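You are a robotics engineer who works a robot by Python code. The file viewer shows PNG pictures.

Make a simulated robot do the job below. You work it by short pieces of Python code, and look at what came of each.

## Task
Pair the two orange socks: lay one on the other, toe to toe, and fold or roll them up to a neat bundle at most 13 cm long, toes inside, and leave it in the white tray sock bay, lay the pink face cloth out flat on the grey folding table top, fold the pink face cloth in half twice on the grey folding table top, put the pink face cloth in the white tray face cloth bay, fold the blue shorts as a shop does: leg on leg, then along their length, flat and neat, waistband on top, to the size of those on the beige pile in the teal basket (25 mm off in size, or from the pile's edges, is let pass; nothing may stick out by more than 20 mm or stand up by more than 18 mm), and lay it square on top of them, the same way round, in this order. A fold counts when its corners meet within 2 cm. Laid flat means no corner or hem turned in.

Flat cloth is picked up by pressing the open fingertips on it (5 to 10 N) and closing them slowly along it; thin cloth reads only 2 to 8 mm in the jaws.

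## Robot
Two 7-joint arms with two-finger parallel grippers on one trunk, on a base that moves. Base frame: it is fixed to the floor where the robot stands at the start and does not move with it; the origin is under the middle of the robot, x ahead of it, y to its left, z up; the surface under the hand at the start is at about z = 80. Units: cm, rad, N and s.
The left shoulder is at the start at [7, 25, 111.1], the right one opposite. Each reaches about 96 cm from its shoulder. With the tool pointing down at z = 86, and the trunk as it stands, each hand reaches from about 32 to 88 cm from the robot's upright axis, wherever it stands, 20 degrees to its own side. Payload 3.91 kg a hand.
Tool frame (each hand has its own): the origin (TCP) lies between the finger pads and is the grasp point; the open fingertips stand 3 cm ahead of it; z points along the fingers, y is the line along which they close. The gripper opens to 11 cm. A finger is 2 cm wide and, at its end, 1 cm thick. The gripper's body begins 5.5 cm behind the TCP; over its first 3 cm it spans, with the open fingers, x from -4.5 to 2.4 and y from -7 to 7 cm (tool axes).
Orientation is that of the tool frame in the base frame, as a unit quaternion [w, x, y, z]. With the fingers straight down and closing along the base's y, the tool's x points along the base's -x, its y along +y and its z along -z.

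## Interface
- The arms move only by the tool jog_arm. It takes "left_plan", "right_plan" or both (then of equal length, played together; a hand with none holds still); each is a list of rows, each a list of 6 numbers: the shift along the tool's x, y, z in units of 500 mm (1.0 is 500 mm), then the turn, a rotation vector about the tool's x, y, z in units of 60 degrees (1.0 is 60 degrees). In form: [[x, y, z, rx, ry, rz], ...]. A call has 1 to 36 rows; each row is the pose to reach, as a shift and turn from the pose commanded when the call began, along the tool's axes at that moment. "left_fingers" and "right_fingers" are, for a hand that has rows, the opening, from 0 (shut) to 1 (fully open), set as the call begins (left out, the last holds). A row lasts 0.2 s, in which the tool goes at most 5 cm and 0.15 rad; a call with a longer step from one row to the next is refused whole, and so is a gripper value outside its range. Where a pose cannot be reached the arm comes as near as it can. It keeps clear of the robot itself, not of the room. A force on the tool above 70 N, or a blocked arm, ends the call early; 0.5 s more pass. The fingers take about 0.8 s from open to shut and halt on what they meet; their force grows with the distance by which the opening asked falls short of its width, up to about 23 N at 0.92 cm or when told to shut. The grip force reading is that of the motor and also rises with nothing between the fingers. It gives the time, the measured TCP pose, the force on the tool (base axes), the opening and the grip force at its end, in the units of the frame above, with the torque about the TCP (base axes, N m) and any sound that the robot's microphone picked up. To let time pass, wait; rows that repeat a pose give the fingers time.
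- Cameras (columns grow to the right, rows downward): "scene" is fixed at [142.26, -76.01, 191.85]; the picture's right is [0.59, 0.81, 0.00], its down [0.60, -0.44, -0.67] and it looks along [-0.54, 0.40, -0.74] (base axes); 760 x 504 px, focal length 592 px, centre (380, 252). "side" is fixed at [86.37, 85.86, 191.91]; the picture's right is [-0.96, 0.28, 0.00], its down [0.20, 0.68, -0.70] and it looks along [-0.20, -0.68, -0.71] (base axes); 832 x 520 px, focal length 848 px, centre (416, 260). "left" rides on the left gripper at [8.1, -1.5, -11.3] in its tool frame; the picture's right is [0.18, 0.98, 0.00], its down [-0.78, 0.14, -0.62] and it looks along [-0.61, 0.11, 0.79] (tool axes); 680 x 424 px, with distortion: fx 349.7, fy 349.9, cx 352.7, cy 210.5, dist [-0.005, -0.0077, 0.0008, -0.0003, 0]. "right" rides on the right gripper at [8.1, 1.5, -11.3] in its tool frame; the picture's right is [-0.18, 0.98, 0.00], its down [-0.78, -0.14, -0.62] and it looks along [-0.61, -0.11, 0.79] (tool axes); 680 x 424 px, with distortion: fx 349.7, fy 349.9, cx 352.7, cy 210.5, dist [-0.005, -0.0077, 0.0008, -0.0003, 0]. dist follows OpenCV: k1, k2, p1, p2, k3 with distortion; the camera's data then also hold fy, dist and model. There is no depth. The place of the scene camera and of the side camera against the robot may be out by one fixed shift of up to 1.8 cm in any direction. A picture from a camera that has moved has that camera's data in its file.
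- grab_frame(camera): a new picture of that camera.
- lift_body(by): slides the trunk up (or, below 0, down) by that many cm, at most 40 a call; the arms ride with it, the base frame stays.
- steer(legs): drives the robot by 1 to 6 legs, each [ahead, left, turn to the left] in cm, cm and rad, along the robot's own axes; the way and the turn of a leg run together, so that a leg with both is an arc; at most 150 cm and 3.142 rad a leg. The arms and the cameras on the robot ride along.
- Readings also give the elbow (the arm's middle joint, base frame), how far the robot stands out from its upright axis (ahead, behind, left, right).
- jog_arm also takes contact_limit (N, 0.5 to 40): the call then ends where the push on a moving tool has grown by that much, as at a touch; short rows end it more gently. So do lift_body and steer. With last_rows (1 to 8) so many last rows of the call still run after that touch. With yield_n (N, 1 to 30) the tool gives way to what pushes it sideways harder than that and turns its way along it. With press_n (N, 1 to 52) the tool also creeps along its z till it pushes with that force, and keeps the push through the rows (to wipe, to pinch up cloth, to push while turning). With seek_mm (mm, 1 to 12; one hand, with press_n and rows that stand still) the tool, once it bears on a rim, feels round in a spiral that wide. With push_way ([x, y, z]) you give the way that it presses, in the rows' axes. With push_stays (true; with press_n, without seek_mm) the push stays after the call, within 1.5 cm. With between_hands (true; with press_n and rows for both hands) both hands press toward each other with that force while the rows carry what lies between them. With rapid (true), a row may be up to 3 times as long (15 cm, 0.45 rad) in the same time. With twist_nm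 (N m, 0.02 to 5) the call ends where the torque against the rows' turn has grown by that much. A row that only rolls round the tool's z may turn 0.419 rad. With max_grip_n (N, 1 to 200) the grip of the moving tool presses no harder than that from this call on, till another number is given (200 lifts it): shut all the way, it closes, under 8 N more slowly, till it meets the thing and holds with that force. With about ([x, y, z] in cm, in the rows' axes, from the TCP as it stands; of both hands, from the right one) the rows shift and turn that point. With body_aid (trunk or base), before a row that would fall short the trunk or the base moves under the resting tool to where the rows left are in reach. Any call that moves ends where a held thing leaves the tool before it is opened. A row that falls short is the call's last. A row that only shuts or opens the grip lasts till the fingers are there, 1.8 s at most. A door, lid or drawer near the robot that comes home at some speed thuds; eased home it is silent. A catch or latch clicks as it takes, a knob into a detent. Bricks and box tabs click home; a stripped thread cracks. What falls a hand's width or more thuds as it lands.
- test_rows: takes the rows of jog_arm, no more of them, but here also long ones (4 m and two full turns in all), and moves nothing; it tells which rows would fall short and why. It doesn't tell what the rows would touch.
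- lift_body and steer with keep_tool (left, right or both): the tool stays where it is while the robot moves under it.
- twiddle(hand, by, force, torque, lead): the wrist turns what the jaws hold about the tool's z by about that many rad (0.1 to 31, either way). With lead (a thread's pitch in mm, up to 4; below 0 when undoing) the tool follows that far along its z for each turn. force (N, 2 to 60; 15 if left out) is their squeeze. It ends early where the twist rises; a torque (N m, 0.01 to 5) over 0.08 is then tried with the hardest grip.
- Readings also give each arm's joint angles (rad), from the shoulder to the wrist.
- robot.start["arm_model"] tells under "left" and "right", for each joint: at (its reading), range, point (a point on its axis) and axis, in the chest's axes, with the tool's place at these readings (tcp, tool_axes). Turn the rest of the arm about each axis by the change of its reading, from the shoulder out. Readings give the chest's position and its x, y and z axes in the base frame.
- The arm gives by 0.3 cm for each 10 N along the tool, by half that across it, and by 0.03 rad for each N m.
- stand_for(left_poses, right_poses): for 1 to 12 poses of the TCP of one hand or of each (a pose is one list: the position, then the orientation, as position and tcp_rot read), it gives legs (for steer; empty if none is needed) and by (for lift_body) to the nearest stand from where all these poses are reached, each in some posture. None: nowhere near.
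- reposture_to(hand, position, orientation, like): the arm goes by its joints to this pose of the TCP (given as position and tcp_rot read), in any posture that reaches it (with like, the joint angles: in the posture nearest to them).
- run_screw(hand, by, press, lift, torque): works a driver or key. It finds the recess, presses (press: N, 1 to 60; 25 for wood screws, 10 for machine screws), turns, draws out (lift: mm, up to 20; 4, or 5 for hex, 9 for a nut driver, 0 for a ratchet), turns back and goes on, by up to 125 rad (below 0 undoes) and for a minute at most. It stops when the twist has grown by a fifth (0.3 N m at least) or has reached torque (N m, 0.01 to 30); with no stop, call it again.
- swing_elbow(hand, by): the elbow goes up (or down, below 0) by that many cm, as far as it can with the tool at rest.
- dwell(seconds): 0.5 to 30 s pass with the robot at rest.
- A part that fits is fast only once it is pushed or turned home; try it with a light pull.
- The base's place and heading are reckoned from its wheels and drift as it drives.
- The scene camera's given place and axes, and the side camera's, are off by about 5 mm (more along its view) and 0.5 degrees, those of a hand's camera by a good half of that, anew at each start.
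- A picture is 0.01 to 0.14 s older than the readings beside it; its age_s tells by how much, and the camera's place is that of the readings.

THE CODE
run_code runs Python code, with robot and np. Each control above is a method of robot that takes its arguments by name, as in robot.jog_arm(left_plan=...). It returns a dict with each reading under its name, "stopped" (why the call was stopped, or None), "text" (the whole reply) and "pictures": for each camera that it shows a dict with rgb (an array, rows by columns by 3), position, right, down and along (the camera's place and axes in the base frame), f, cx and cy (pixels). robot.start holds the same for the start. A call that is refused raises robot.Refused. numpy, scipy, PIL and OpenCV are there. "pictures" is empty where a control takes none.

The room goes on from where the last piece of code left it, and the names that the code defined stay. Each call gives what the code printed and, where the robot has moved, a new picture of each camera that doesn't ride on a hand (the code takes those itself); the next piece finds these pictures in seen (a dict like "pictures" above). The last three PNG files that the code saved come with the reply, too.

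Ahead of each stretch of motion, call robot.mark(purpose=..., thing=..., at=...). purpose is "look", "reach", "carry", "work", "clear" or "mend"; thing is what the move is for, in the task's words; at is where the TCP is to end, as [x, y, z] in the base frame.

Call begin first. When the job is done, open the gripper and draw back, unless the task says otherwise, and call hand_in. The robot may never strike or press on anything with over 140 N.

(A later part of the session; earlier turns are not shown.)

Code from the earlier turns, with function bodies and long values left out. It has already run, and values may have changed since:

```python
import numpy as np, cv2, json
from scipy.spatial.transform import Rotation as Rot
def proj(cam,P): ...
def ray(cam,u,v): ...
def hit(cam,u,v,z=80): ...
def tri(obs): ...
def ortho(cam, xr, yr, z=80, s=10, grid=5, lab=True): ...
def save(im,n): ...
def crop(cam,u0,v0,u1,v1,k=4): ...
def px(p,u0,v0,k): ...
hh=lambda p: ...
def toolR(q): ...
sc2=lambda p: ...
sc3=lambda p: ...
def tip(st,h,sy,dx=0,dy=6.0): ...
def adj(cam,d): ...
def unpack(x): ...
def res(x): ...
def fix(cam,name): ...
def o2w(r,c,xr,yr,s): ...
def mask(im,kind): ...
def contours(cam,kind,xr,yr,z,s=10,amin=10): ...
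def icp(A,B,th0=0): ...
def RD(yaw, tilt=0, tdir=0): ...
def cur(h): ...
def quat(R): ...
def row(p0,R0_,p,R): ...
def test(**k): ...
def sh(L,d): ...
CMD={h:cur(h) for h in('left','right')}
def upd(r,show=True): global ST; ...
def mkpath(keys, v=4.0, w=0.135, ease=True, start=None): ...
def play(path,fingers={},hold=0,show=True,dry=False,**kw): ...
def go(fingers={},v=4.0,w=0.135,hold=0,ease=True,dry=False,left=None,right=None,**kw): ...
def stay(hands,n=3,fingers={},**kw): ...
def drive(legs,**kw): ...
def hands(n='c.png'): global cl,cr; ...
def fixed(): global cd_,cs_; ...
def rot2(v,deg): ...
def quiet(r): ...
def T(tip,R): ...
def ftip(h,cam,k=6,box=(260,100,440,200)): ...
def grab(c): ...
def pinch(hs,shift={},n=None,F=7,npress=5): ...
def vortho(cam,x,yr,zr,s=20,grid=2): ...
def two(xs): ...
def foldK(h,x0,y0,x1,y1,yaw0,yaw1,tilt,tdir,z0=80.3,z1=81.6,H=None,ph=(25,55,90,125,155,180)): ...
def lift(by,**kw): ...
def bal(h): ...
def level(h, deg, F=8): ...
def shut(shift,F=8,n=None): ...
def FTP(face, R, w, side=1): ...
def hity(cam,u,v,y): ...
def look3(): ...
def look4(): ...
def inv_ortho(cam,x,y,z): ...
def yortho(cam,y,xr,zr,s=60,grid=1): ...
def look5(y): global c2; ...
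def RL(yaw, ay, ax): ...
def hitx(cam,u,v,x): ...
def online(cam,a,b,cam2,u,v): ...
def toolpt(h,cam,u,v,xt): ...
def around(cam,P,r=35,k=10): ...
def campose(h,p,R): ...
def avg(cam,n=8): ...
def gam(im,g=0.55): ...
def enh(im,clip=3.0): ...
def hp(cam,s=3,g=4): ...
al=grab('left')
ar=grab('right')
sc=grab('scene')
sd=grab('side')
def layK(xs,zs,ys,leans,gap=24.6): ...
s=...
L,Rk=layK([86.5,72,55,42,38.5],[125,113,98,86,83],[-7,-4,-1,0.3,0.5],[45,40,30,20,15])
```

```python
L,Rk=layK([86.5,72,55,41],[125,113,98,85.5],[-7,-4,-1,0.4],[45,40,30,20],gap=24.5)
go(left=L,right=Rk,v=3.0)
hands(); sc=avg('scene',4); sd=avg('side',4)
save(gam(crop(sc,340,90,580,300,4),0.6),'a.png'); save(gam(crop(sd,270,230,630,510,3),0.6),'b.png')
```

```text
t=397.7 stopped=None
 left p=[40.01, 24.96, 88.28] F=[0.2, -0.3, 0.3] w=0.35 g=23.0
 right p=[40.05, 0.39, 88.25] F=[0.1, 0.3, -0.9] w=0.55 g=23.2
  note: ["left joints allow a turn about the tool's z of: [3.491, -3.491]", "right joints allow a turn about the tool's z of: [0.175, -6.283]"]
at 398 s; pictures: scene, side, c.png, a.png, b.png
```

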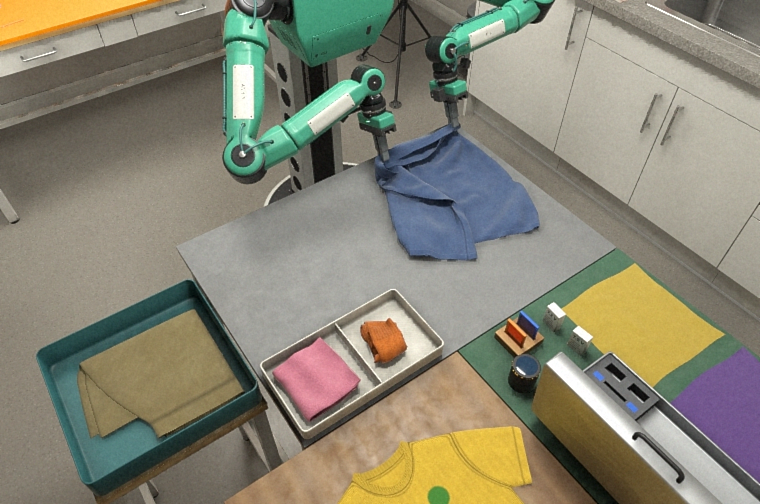

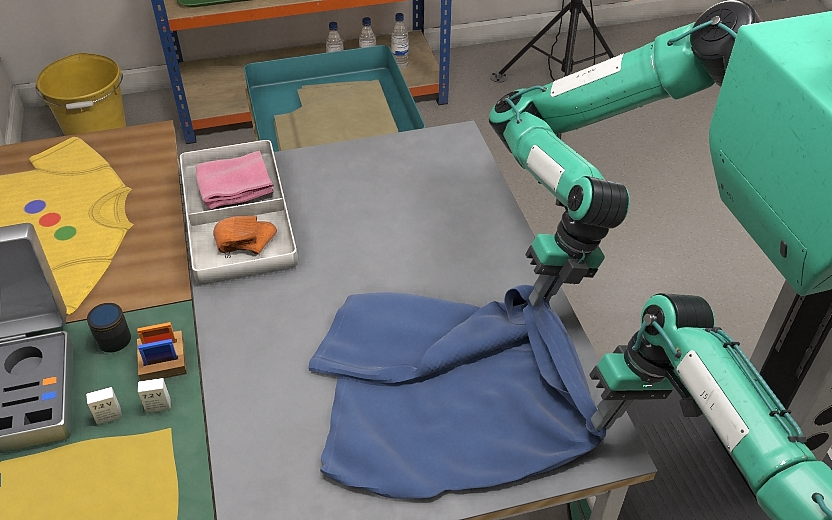

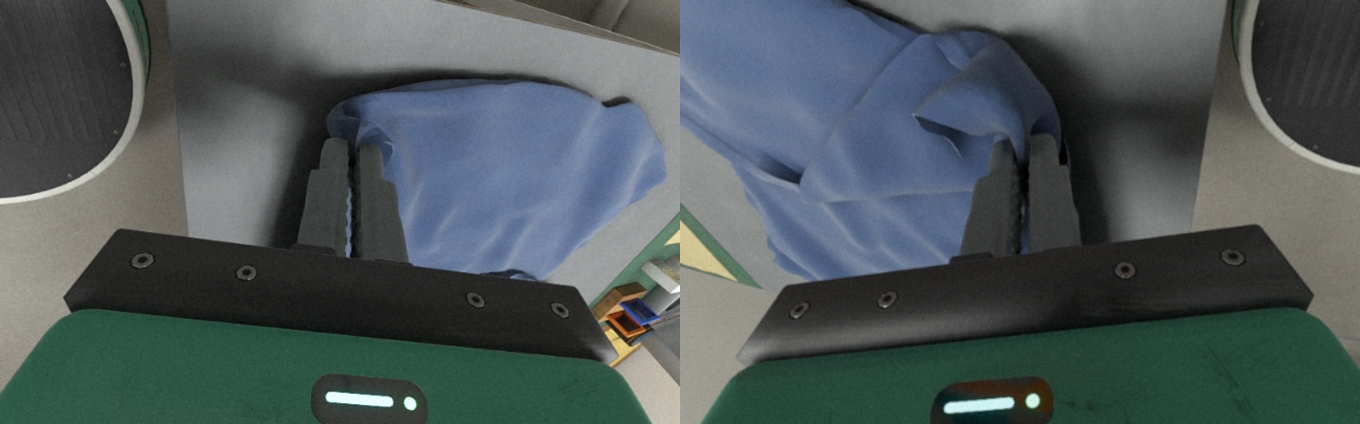

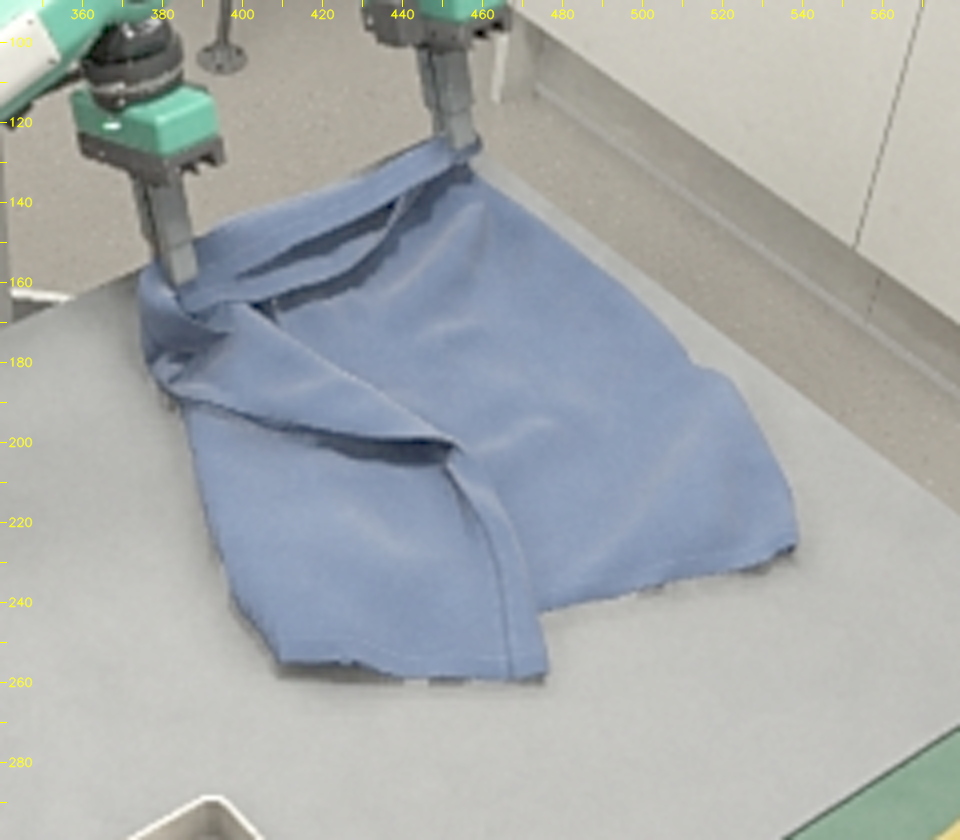

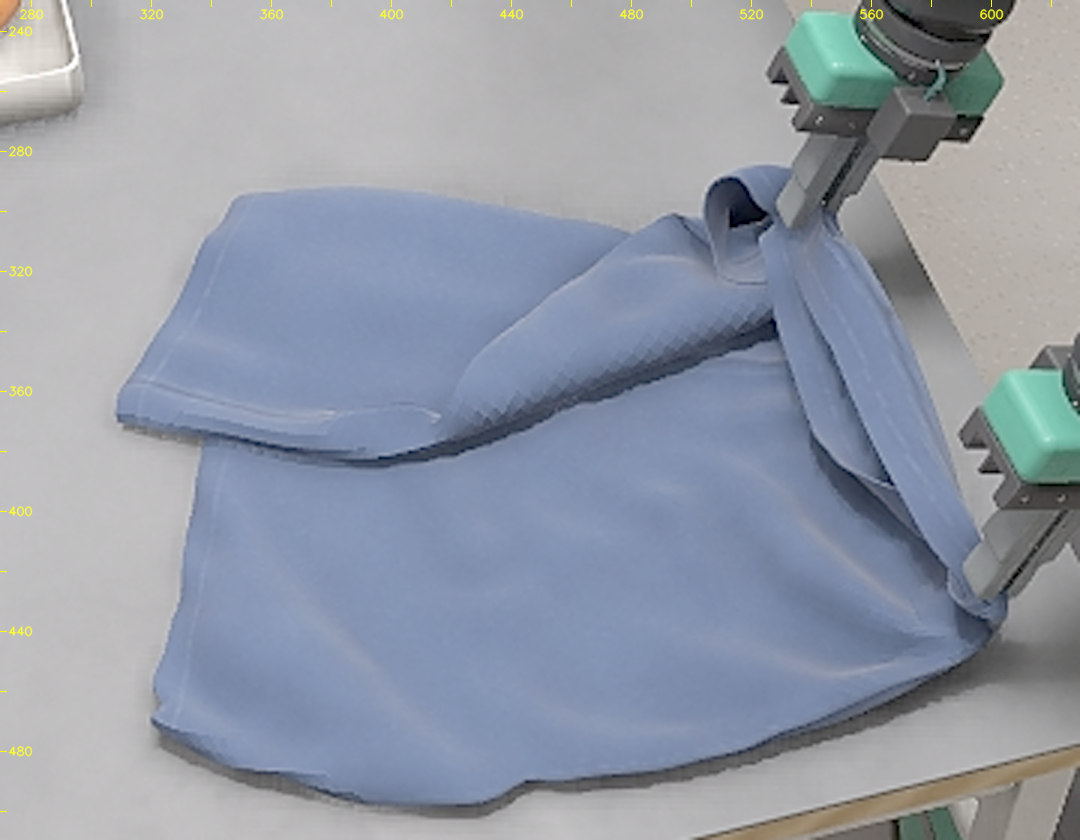

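```python
o1=ortho(hp(sd,3,2),(30,90),(-25,35),80.8,15,5); o2=ortho(hp(sc,3,2),(30,90),(-25,35),80.8,15,5)
save(o1,'a.png'); save(o2,'b.png')
ar=avg('right',4)
print('C',tri([(ar,235,116),(sc,396,172),(sd,512,322)]))
print('R outer hem',tri([(sc,476,258),(sd,309,369)]),'seam at hem',tri([(sc,467,258),(sd,313,357)]))
print('R hem other',tri([(sc,410,255),(sd,349,296)]))
print('L outer hem',tri([(sc,538,226),(sd,320,470)]))
print('fold tip',tri([(sc,452,202),(sd,421,362)]))
```

```text
C (array([4.63837616e+01, 5.56366883e-02, 8.40230675e+01]), [1.95, 0.43, 1.85])
R outer hem (array([79.53472303, -0.60761811, 80.17052809]), [0.06, 0.06]) seam at hem (array([78.43612292, -2.60499304, 80.50197293]), [0.08, 0.08])
R hem other (array([ 69.8290763 , -13.60304573,  81.17086277]), [0.09, 0.09])
L outer hem (array([81.55590914, 18.76081755, 81.22016875]), [0.09, 0.09])
fold tip (array([62.70284991,  5.48656975, 83.13521132]), [0.36, 0.36])
at 398 s; pictures: a.png, b.png
```

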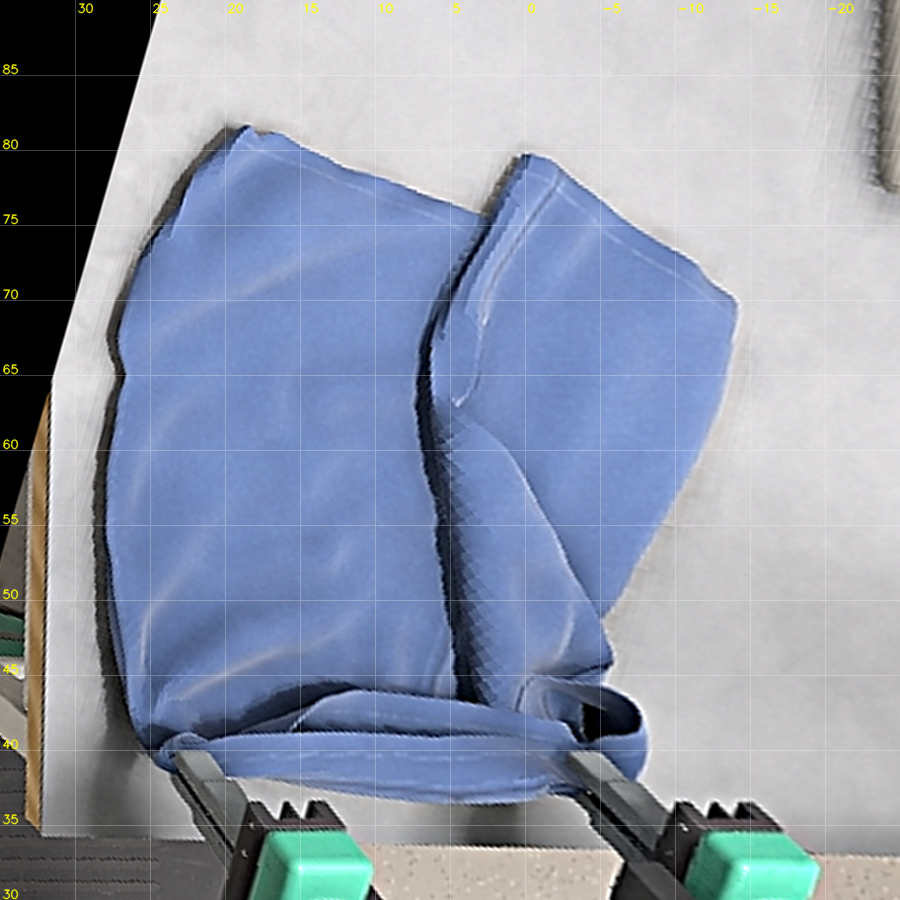

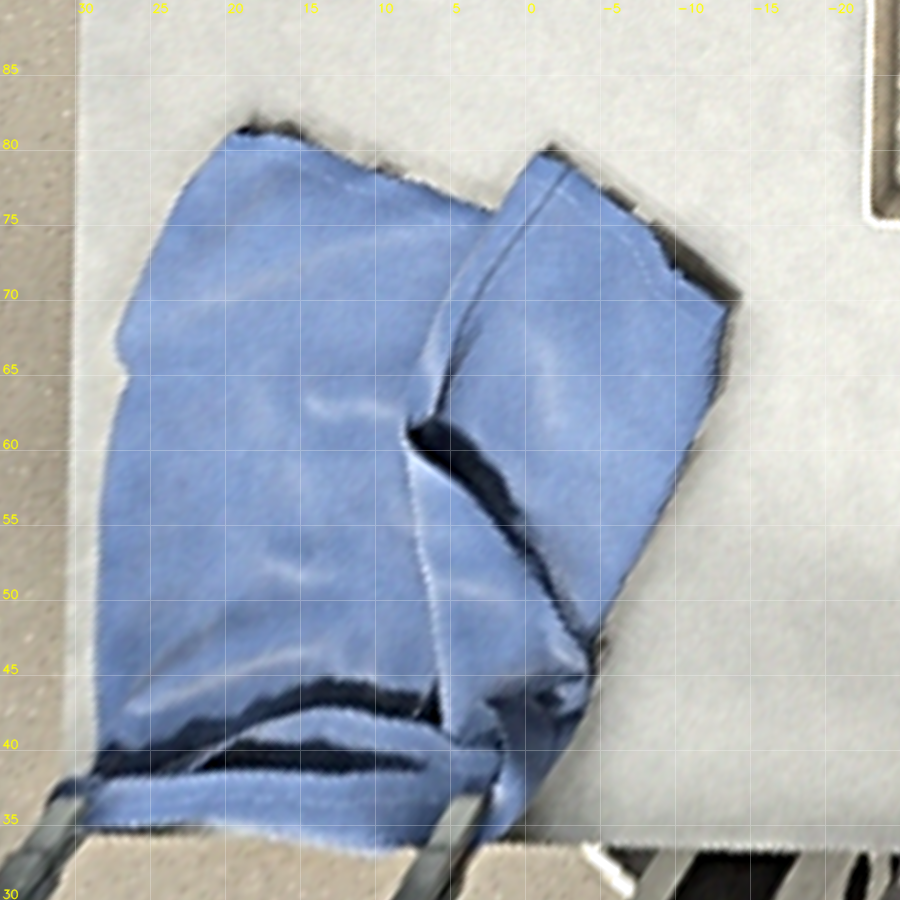

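```python
robot.mark(purpose='work',thing='blue shorts',at=[38.5,0.5,85])
go(left=[T((39.3,24.6,82.0),RD(-90,20,0))],right=[T((39.3,0.5,82.2),RD(-268,20,0))],v=2)
robot.mark(purpose='clear',thing='blue shorts',at=[37,-3,92])
ks=[T((38.8,0.4,82.2),RD(-267,18,0)),T((35,-0.3,82.6),RD(-262,8,0)),T((35.5,-2,87),RD(-245,0,0)),T((39,-3,91),RD(-215,0,0))]
r=go(right=ks,dry=True,v=2)
if 'every row' in r['text']:
    go(right=ks,fingers={'right':3.0},v=2)
    hands(); sc=avg('scene',4); sd=avg('side',4)
    save(gam(crop(sc,340,110,480,230,7),0.6),'a.png'); save(gam(crop(sd,440,250,640,470,4),0.6),'b.png')
```

```text
t=399.0 stopped=None
 left p=[38.29, 24.64, 84.83] F=[-0.1, 0.1, 1.3] w=0.35 g=23.6
 right p=[38.35, 0.46, 85.05] F=[1.2, -0.4, 2.4] w=0.55 g=22.7
  note: ["left joints allow a turn about the tool's z of: [3.665, -4.363]", "right joints allow a turn about the tool's z of: [0.349, -6.283]"]
11 rows: every row is in reach
t=401.5 stopped=None
 left p=[38.32, 24.59, 84.8] F=[-0.4, 0.2, 1.2] w=0.35 g=23.1
 right p=[39.03, -3.1, 93.93] F=[-0.5, -0.4, -0.3] w=2.95 g=0.1
  note: ["right joints allow a turn about the tool's z of: [0.873, -5.061]"]
at 402 s; pictures: scene, side, c.png, a.png, b.png
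```

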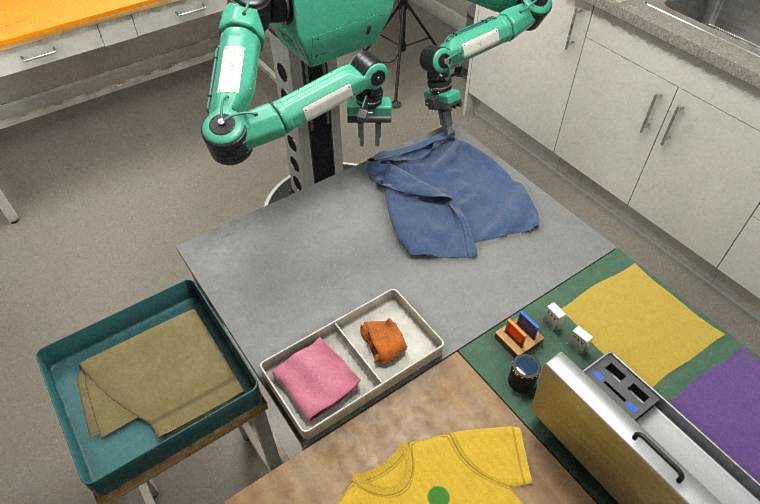

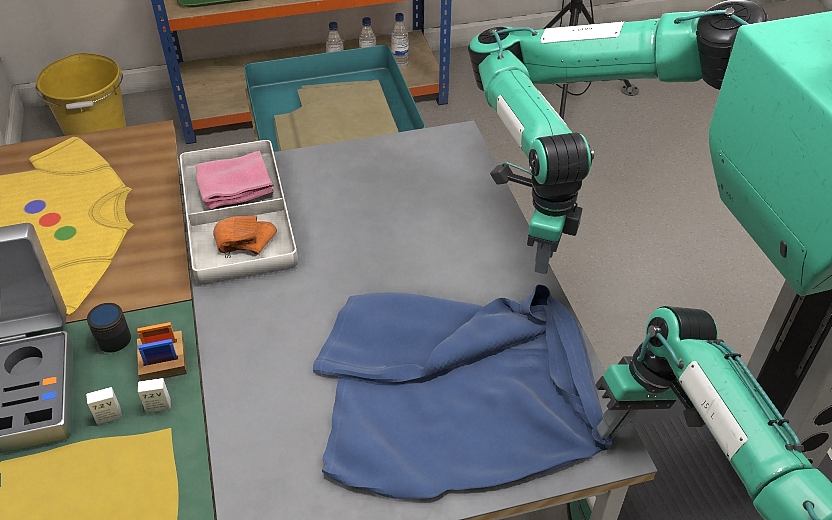

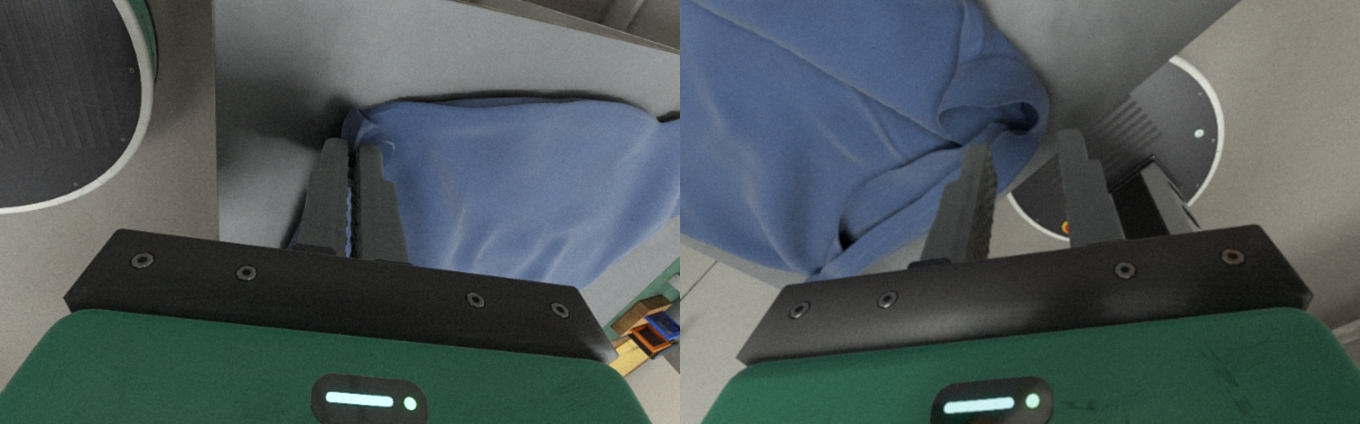

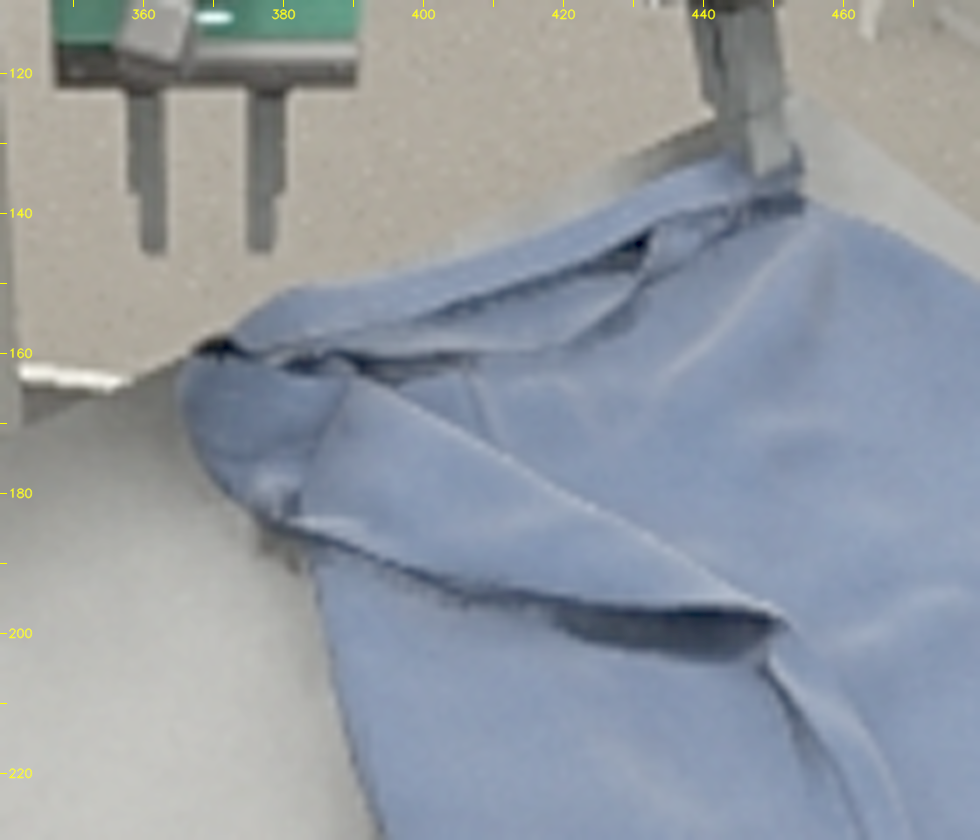

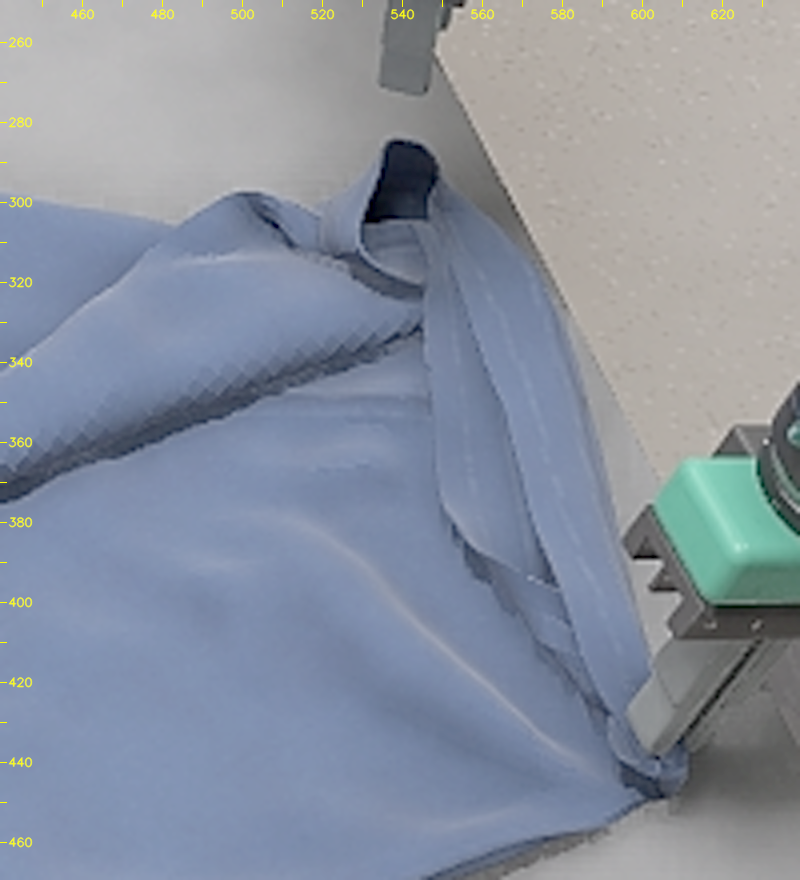

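```python
ar=avg('right',8); sd=avg('side',8); sc=avg('scene',8)
save(crop(hp(ar,4,2.5),130,0,400,280,4),'a.png'); save(crop(hp(sd,2,2),480,270,600,360,9),'b.png'); save(crop(hp(sc,2,2),355,140,425,200,14),'d.png')
```

```text
at 402 s; pictures: a.png, b.png, d.png
```

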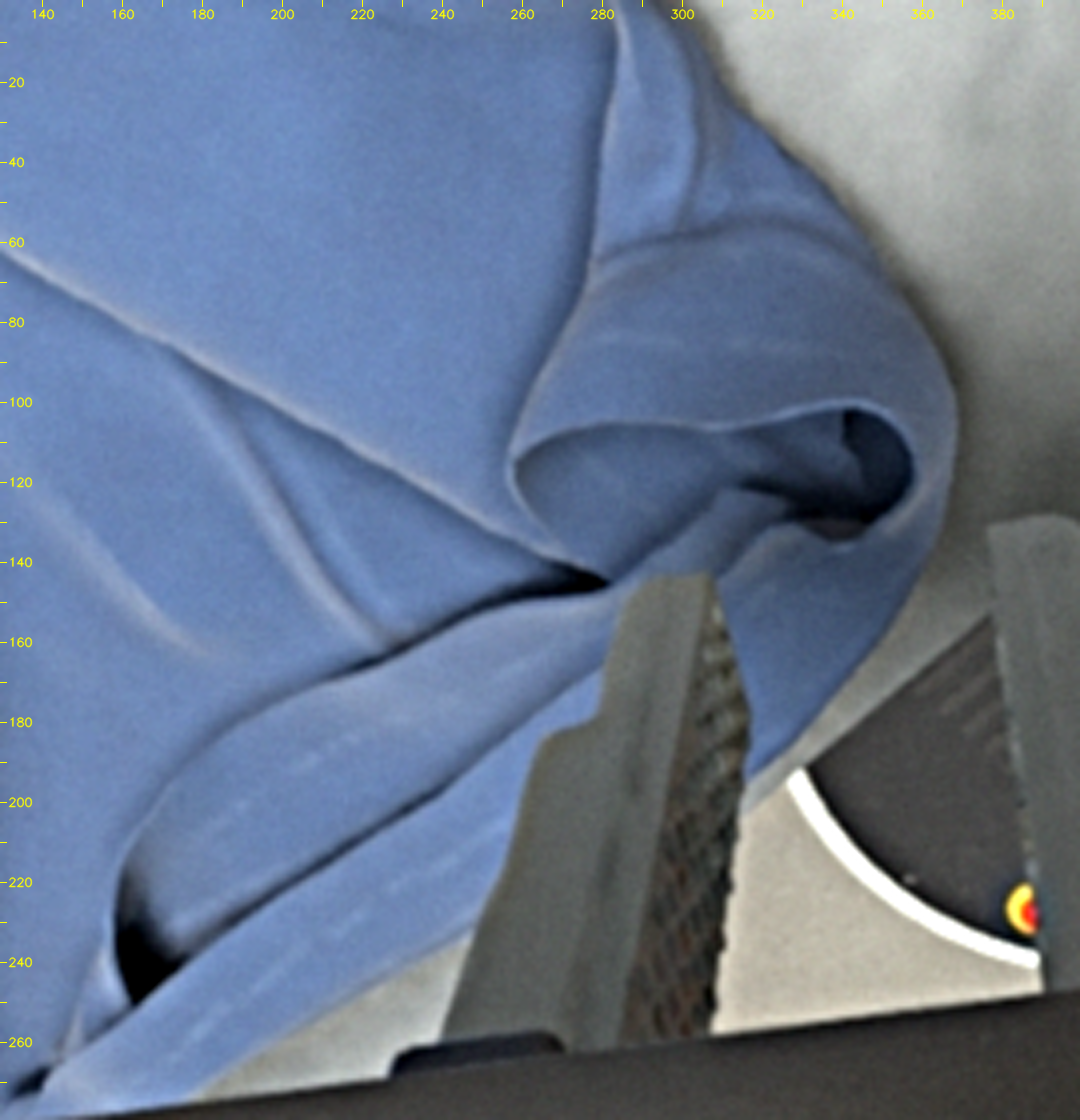

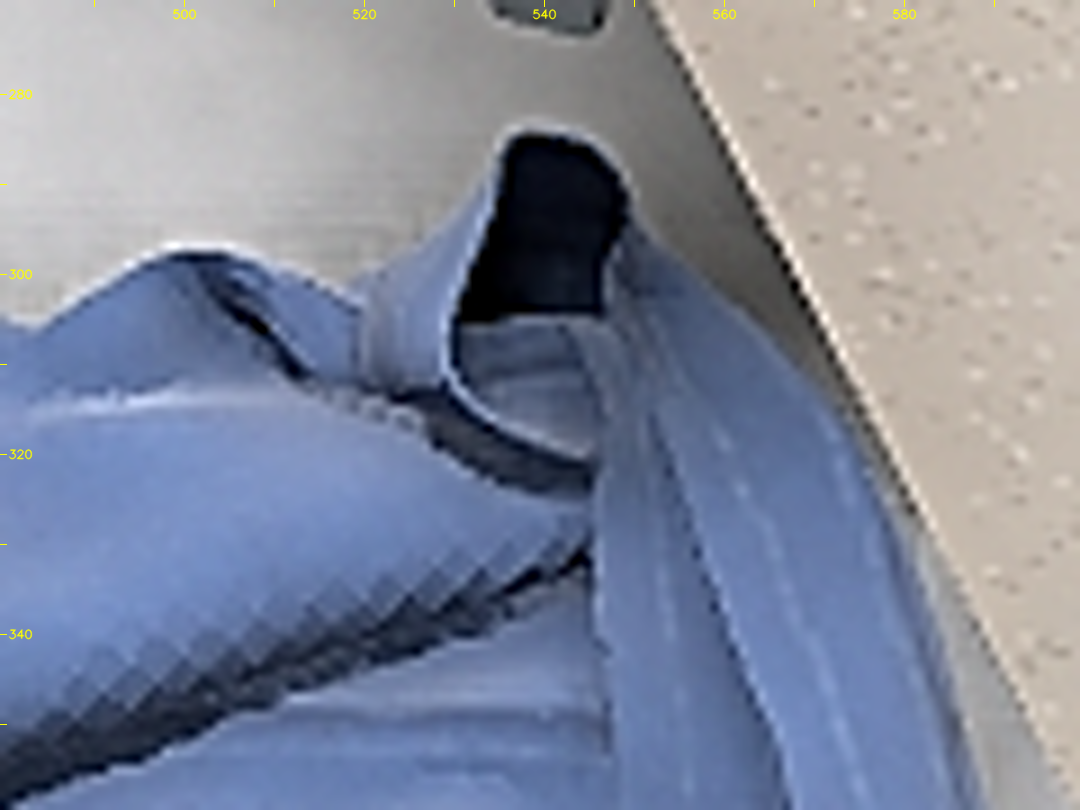

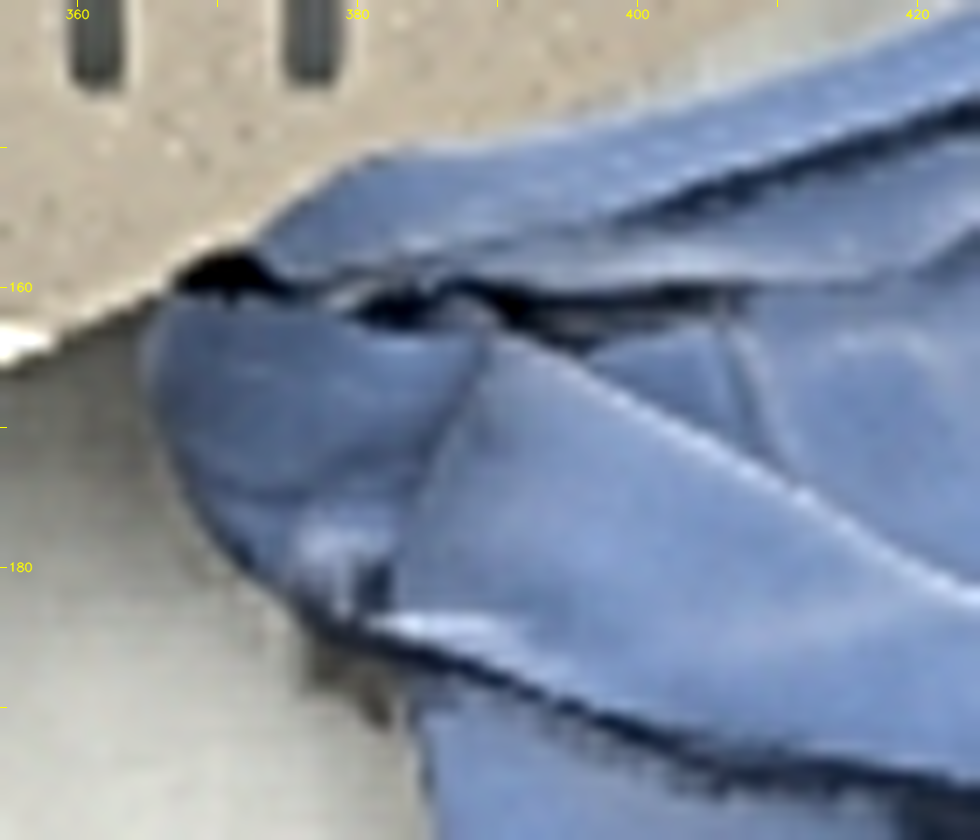

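```python
for n,a,b,c in [('tip',(258,117),(530,312),(389,164)),('dark line at seam',(278,65),(520,312),(384,175)),('outer mid',(310,106),(534,293),None),('loop back',(352,104),(540,284),None),('inner ply end',(281,145),(545,321),None),('dark mid',(320,54),(520,300),None)]:
    print(n,tri([(ar,*a),(sd,*b)]), tri([(ar,*a),(sd,*b),(sc,*c)]) if c else '')
print(tri([(ar,178,90),(sd,505,352)]))
```

```text
tip (array([42.46050143,  1.33351115, 84.62876116]), [0.07, 0.07]) (array([42.31616077,  1.05589316, 84.3397709 ]), [0.41, 0.07, 0.42])
dark line at seam (array([43.20843657, -1.14472564, 82.14472869]), [0.23, 0.23]) (array([43.08854924, -1.33608035, 81.97640419]), [0.37, 0.2, 0.3])
outer mid (array([40.68944827, -1.76485469, 85.48132254]), [0.15, 0.15]) 
loop back (array([38.92774016, -3.53140231, 85.33104992]), [0.2, 0.2]) 
inner ply end (array([40.03972678,  2.65069044, 83.07127883]), [0.02, 0.02]) 
dark mid (array([41.98957656, -3.61885876, 82.20641285]), [0.03, 0.03]) 
(array([47.65193604,  5.4046963 , 80.77168351]), [0.31, 0.31])
at 402 s; pictures: none, as the robot has not moved
```

```python
robot.mark(purpose='reach',thing='blue shorts',at=[41.9,-0.4,86.1])
ks=[T((41.6,-0.6,88),RD(-183)),T((41.9,-0.35,83.1),RD(-180))]
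r=go(right=ks,dry=True)
if 'every row' in r['text']:
    go(right=ks,fingers={'right':6.3},v=2.2)
    hands(); ar=avg('right',4); sd=avg('side',4); sc=avg('scene',4)
    save(crop(hp(ar,4,2),220,20,500,270,4),'a.png'); save(np.hstack([crop(hp(sd,2,1.5),490,260,580,350,7),crop(hp(sc,2,1.5),350,125,420,195,9)]),'b.png')
```

```text
7 rows: every row is in reach
t=403.6 stopped=None
 left p=[38.32, 24.6, 84.8] F=[-0.1, 0.0, 1.2] w=0.35 g=23.0
 right p=[41.96, -0.48, 86.01] F=[0.3, -0.1, -0.1] w=6.25 g=0.0
  note: ["right joints allow a turn about the tool's z of: [1.745, -4.538]"]
at 404 s; pictures: scene, side, c.png, a.png, b.png
```

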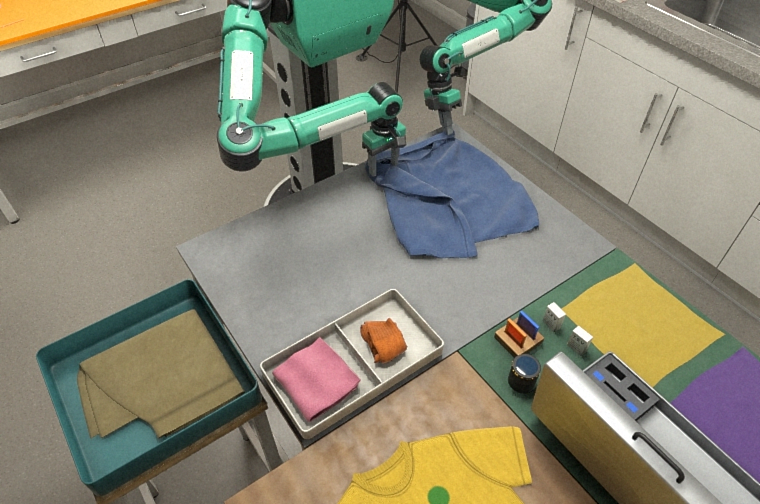

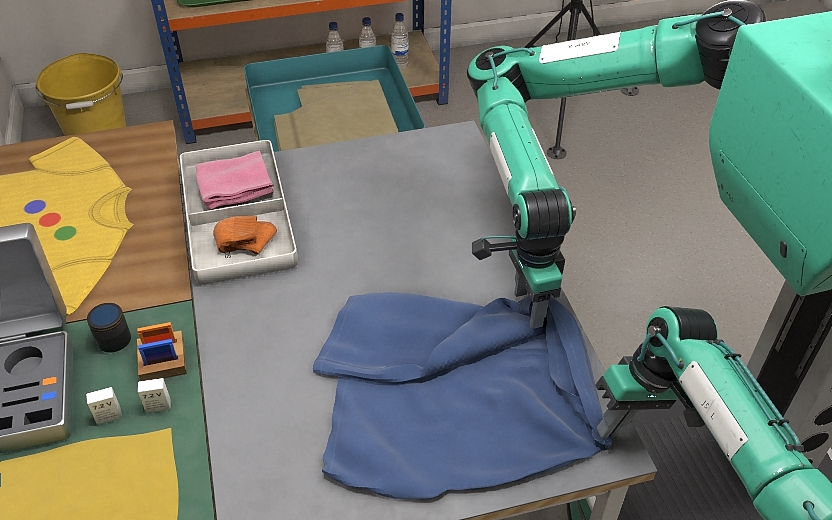

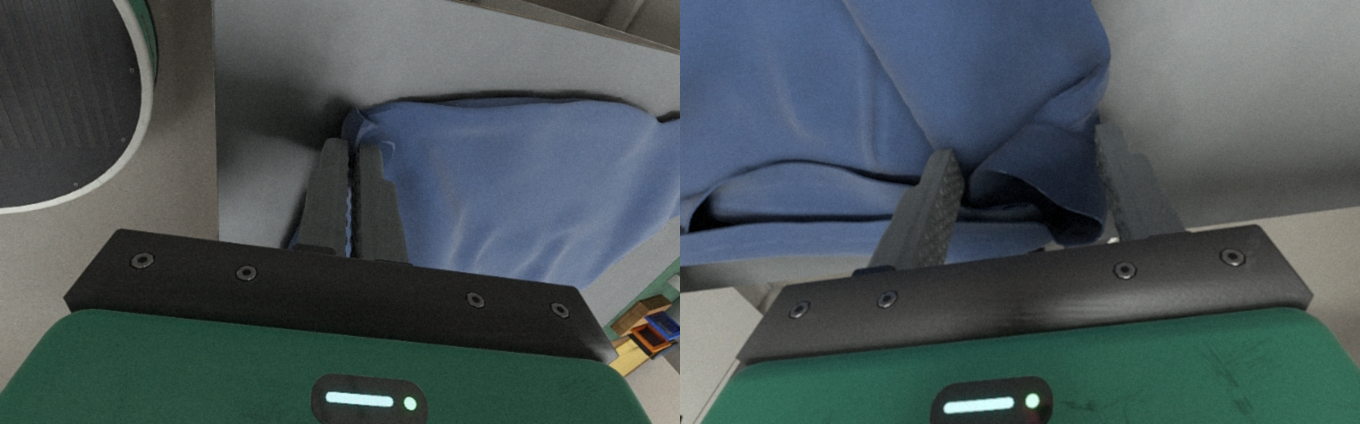

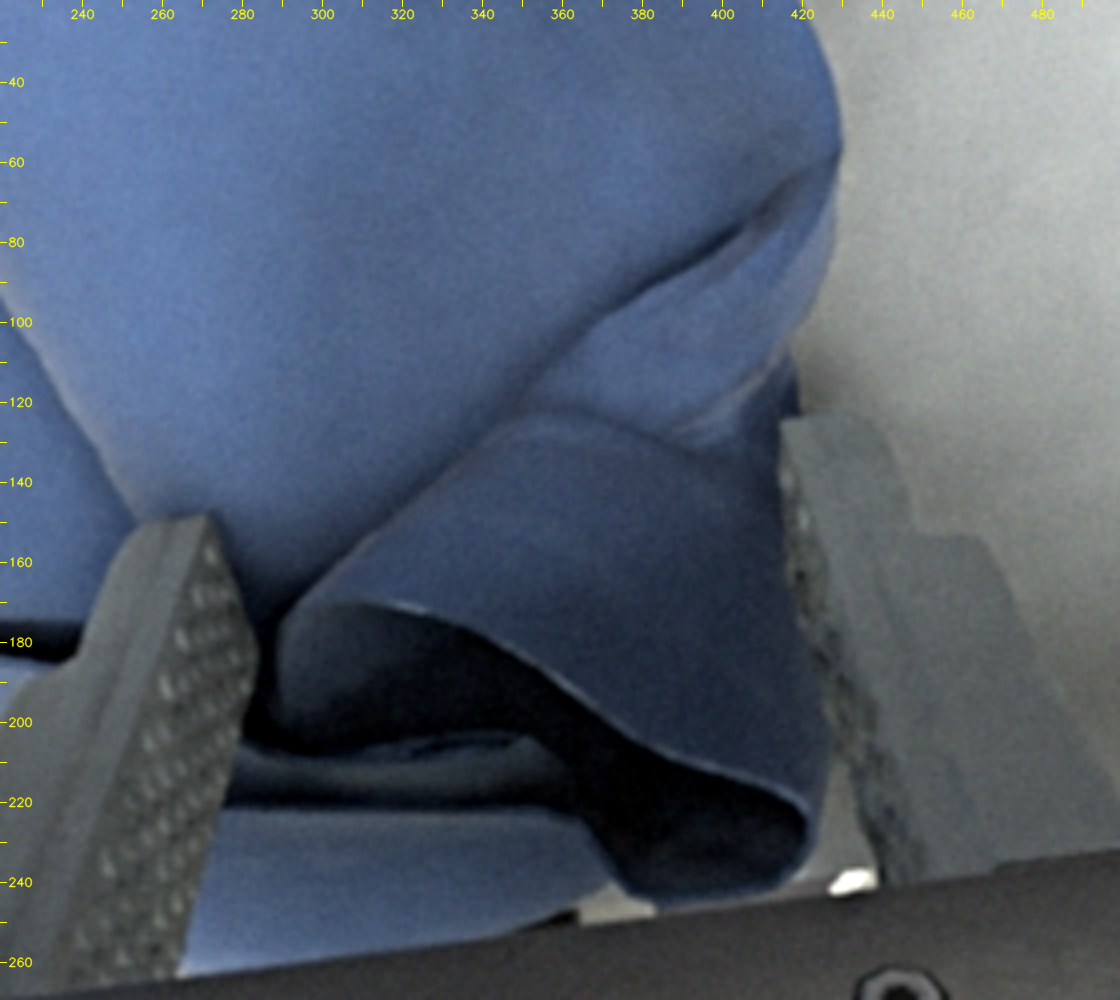

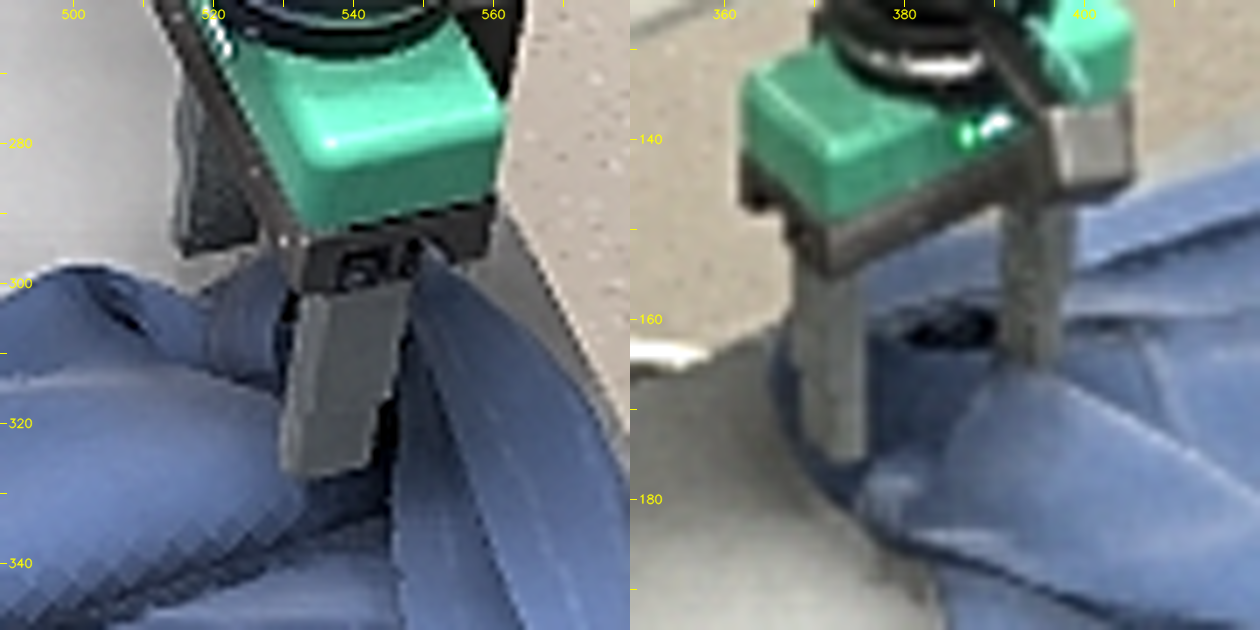

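```python
go(right=[T((42.0,-0.6,83.0),RD(-168))],fingers={'right':4.2},v=1,w=0.1)
p0=CMD['right'][0]; R=CMD['right'][1]
play({'right':[(p0+np.array([0.1,-0.2,0])*min(1,(i+1)/8),R) for i in range(12)]},fingers={'right':0},max_grip_n=7)
stay(['right'],2,fingers={'right':0},max_grip_n=200)
hands(); ar=avg('right',4); sd=avg('side',4); sc=avg('scene',4)
save(crop(hp(ar,4,2),220,20,500,270,4),'a.png'); save(np.hstack([crop(hp(sd,2,1.5),490,260,580,350,7),crop(hp(sc,2,1.5),350,125,420,195,9)]),'b.png')
```

```text
t=405.0 stopped=None
 left p=[38.32, 24.6, 84.8] F=[-0.1, 0.0, 1.3] w=0.35 g=23.1
 right p=[42.05, -0.64, 85.91] F=[-0.4, -0.1, -0.2] w=4.15 g=0.0
  note: ["right joints allow a turn about the tool's z of: [1.92, -4.363]"]
t=410.0 stopped=None
 left p=[38.32, 24.59, 84.8] F=[-0.2, 0.0, 1.0] w=0.35 g=22.8
 right p=[42.16, -0.9, 85.91] F=[0.2, 0.1, -0.3] w=0.35 g=6.8
  note: ["right joints allow a turn about the tool's z of: [1.92, -4.363]"]
t=410.5 stopped=None
 left p=[38.32, 24.59, 84.8] F=[-0.2, 0.2, 0.9] w=0.35 g=22.9
 right p=[42.16, -0.89, 85.91] F=[0.1, 0.0, -0.3] w=0.35 g=6.5
  note: ["right joints allow a turn about the tool's z of: [1.92, -4.363]"]
at 411 s; pictures: scene, side, c.png, a.png, b.png
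```

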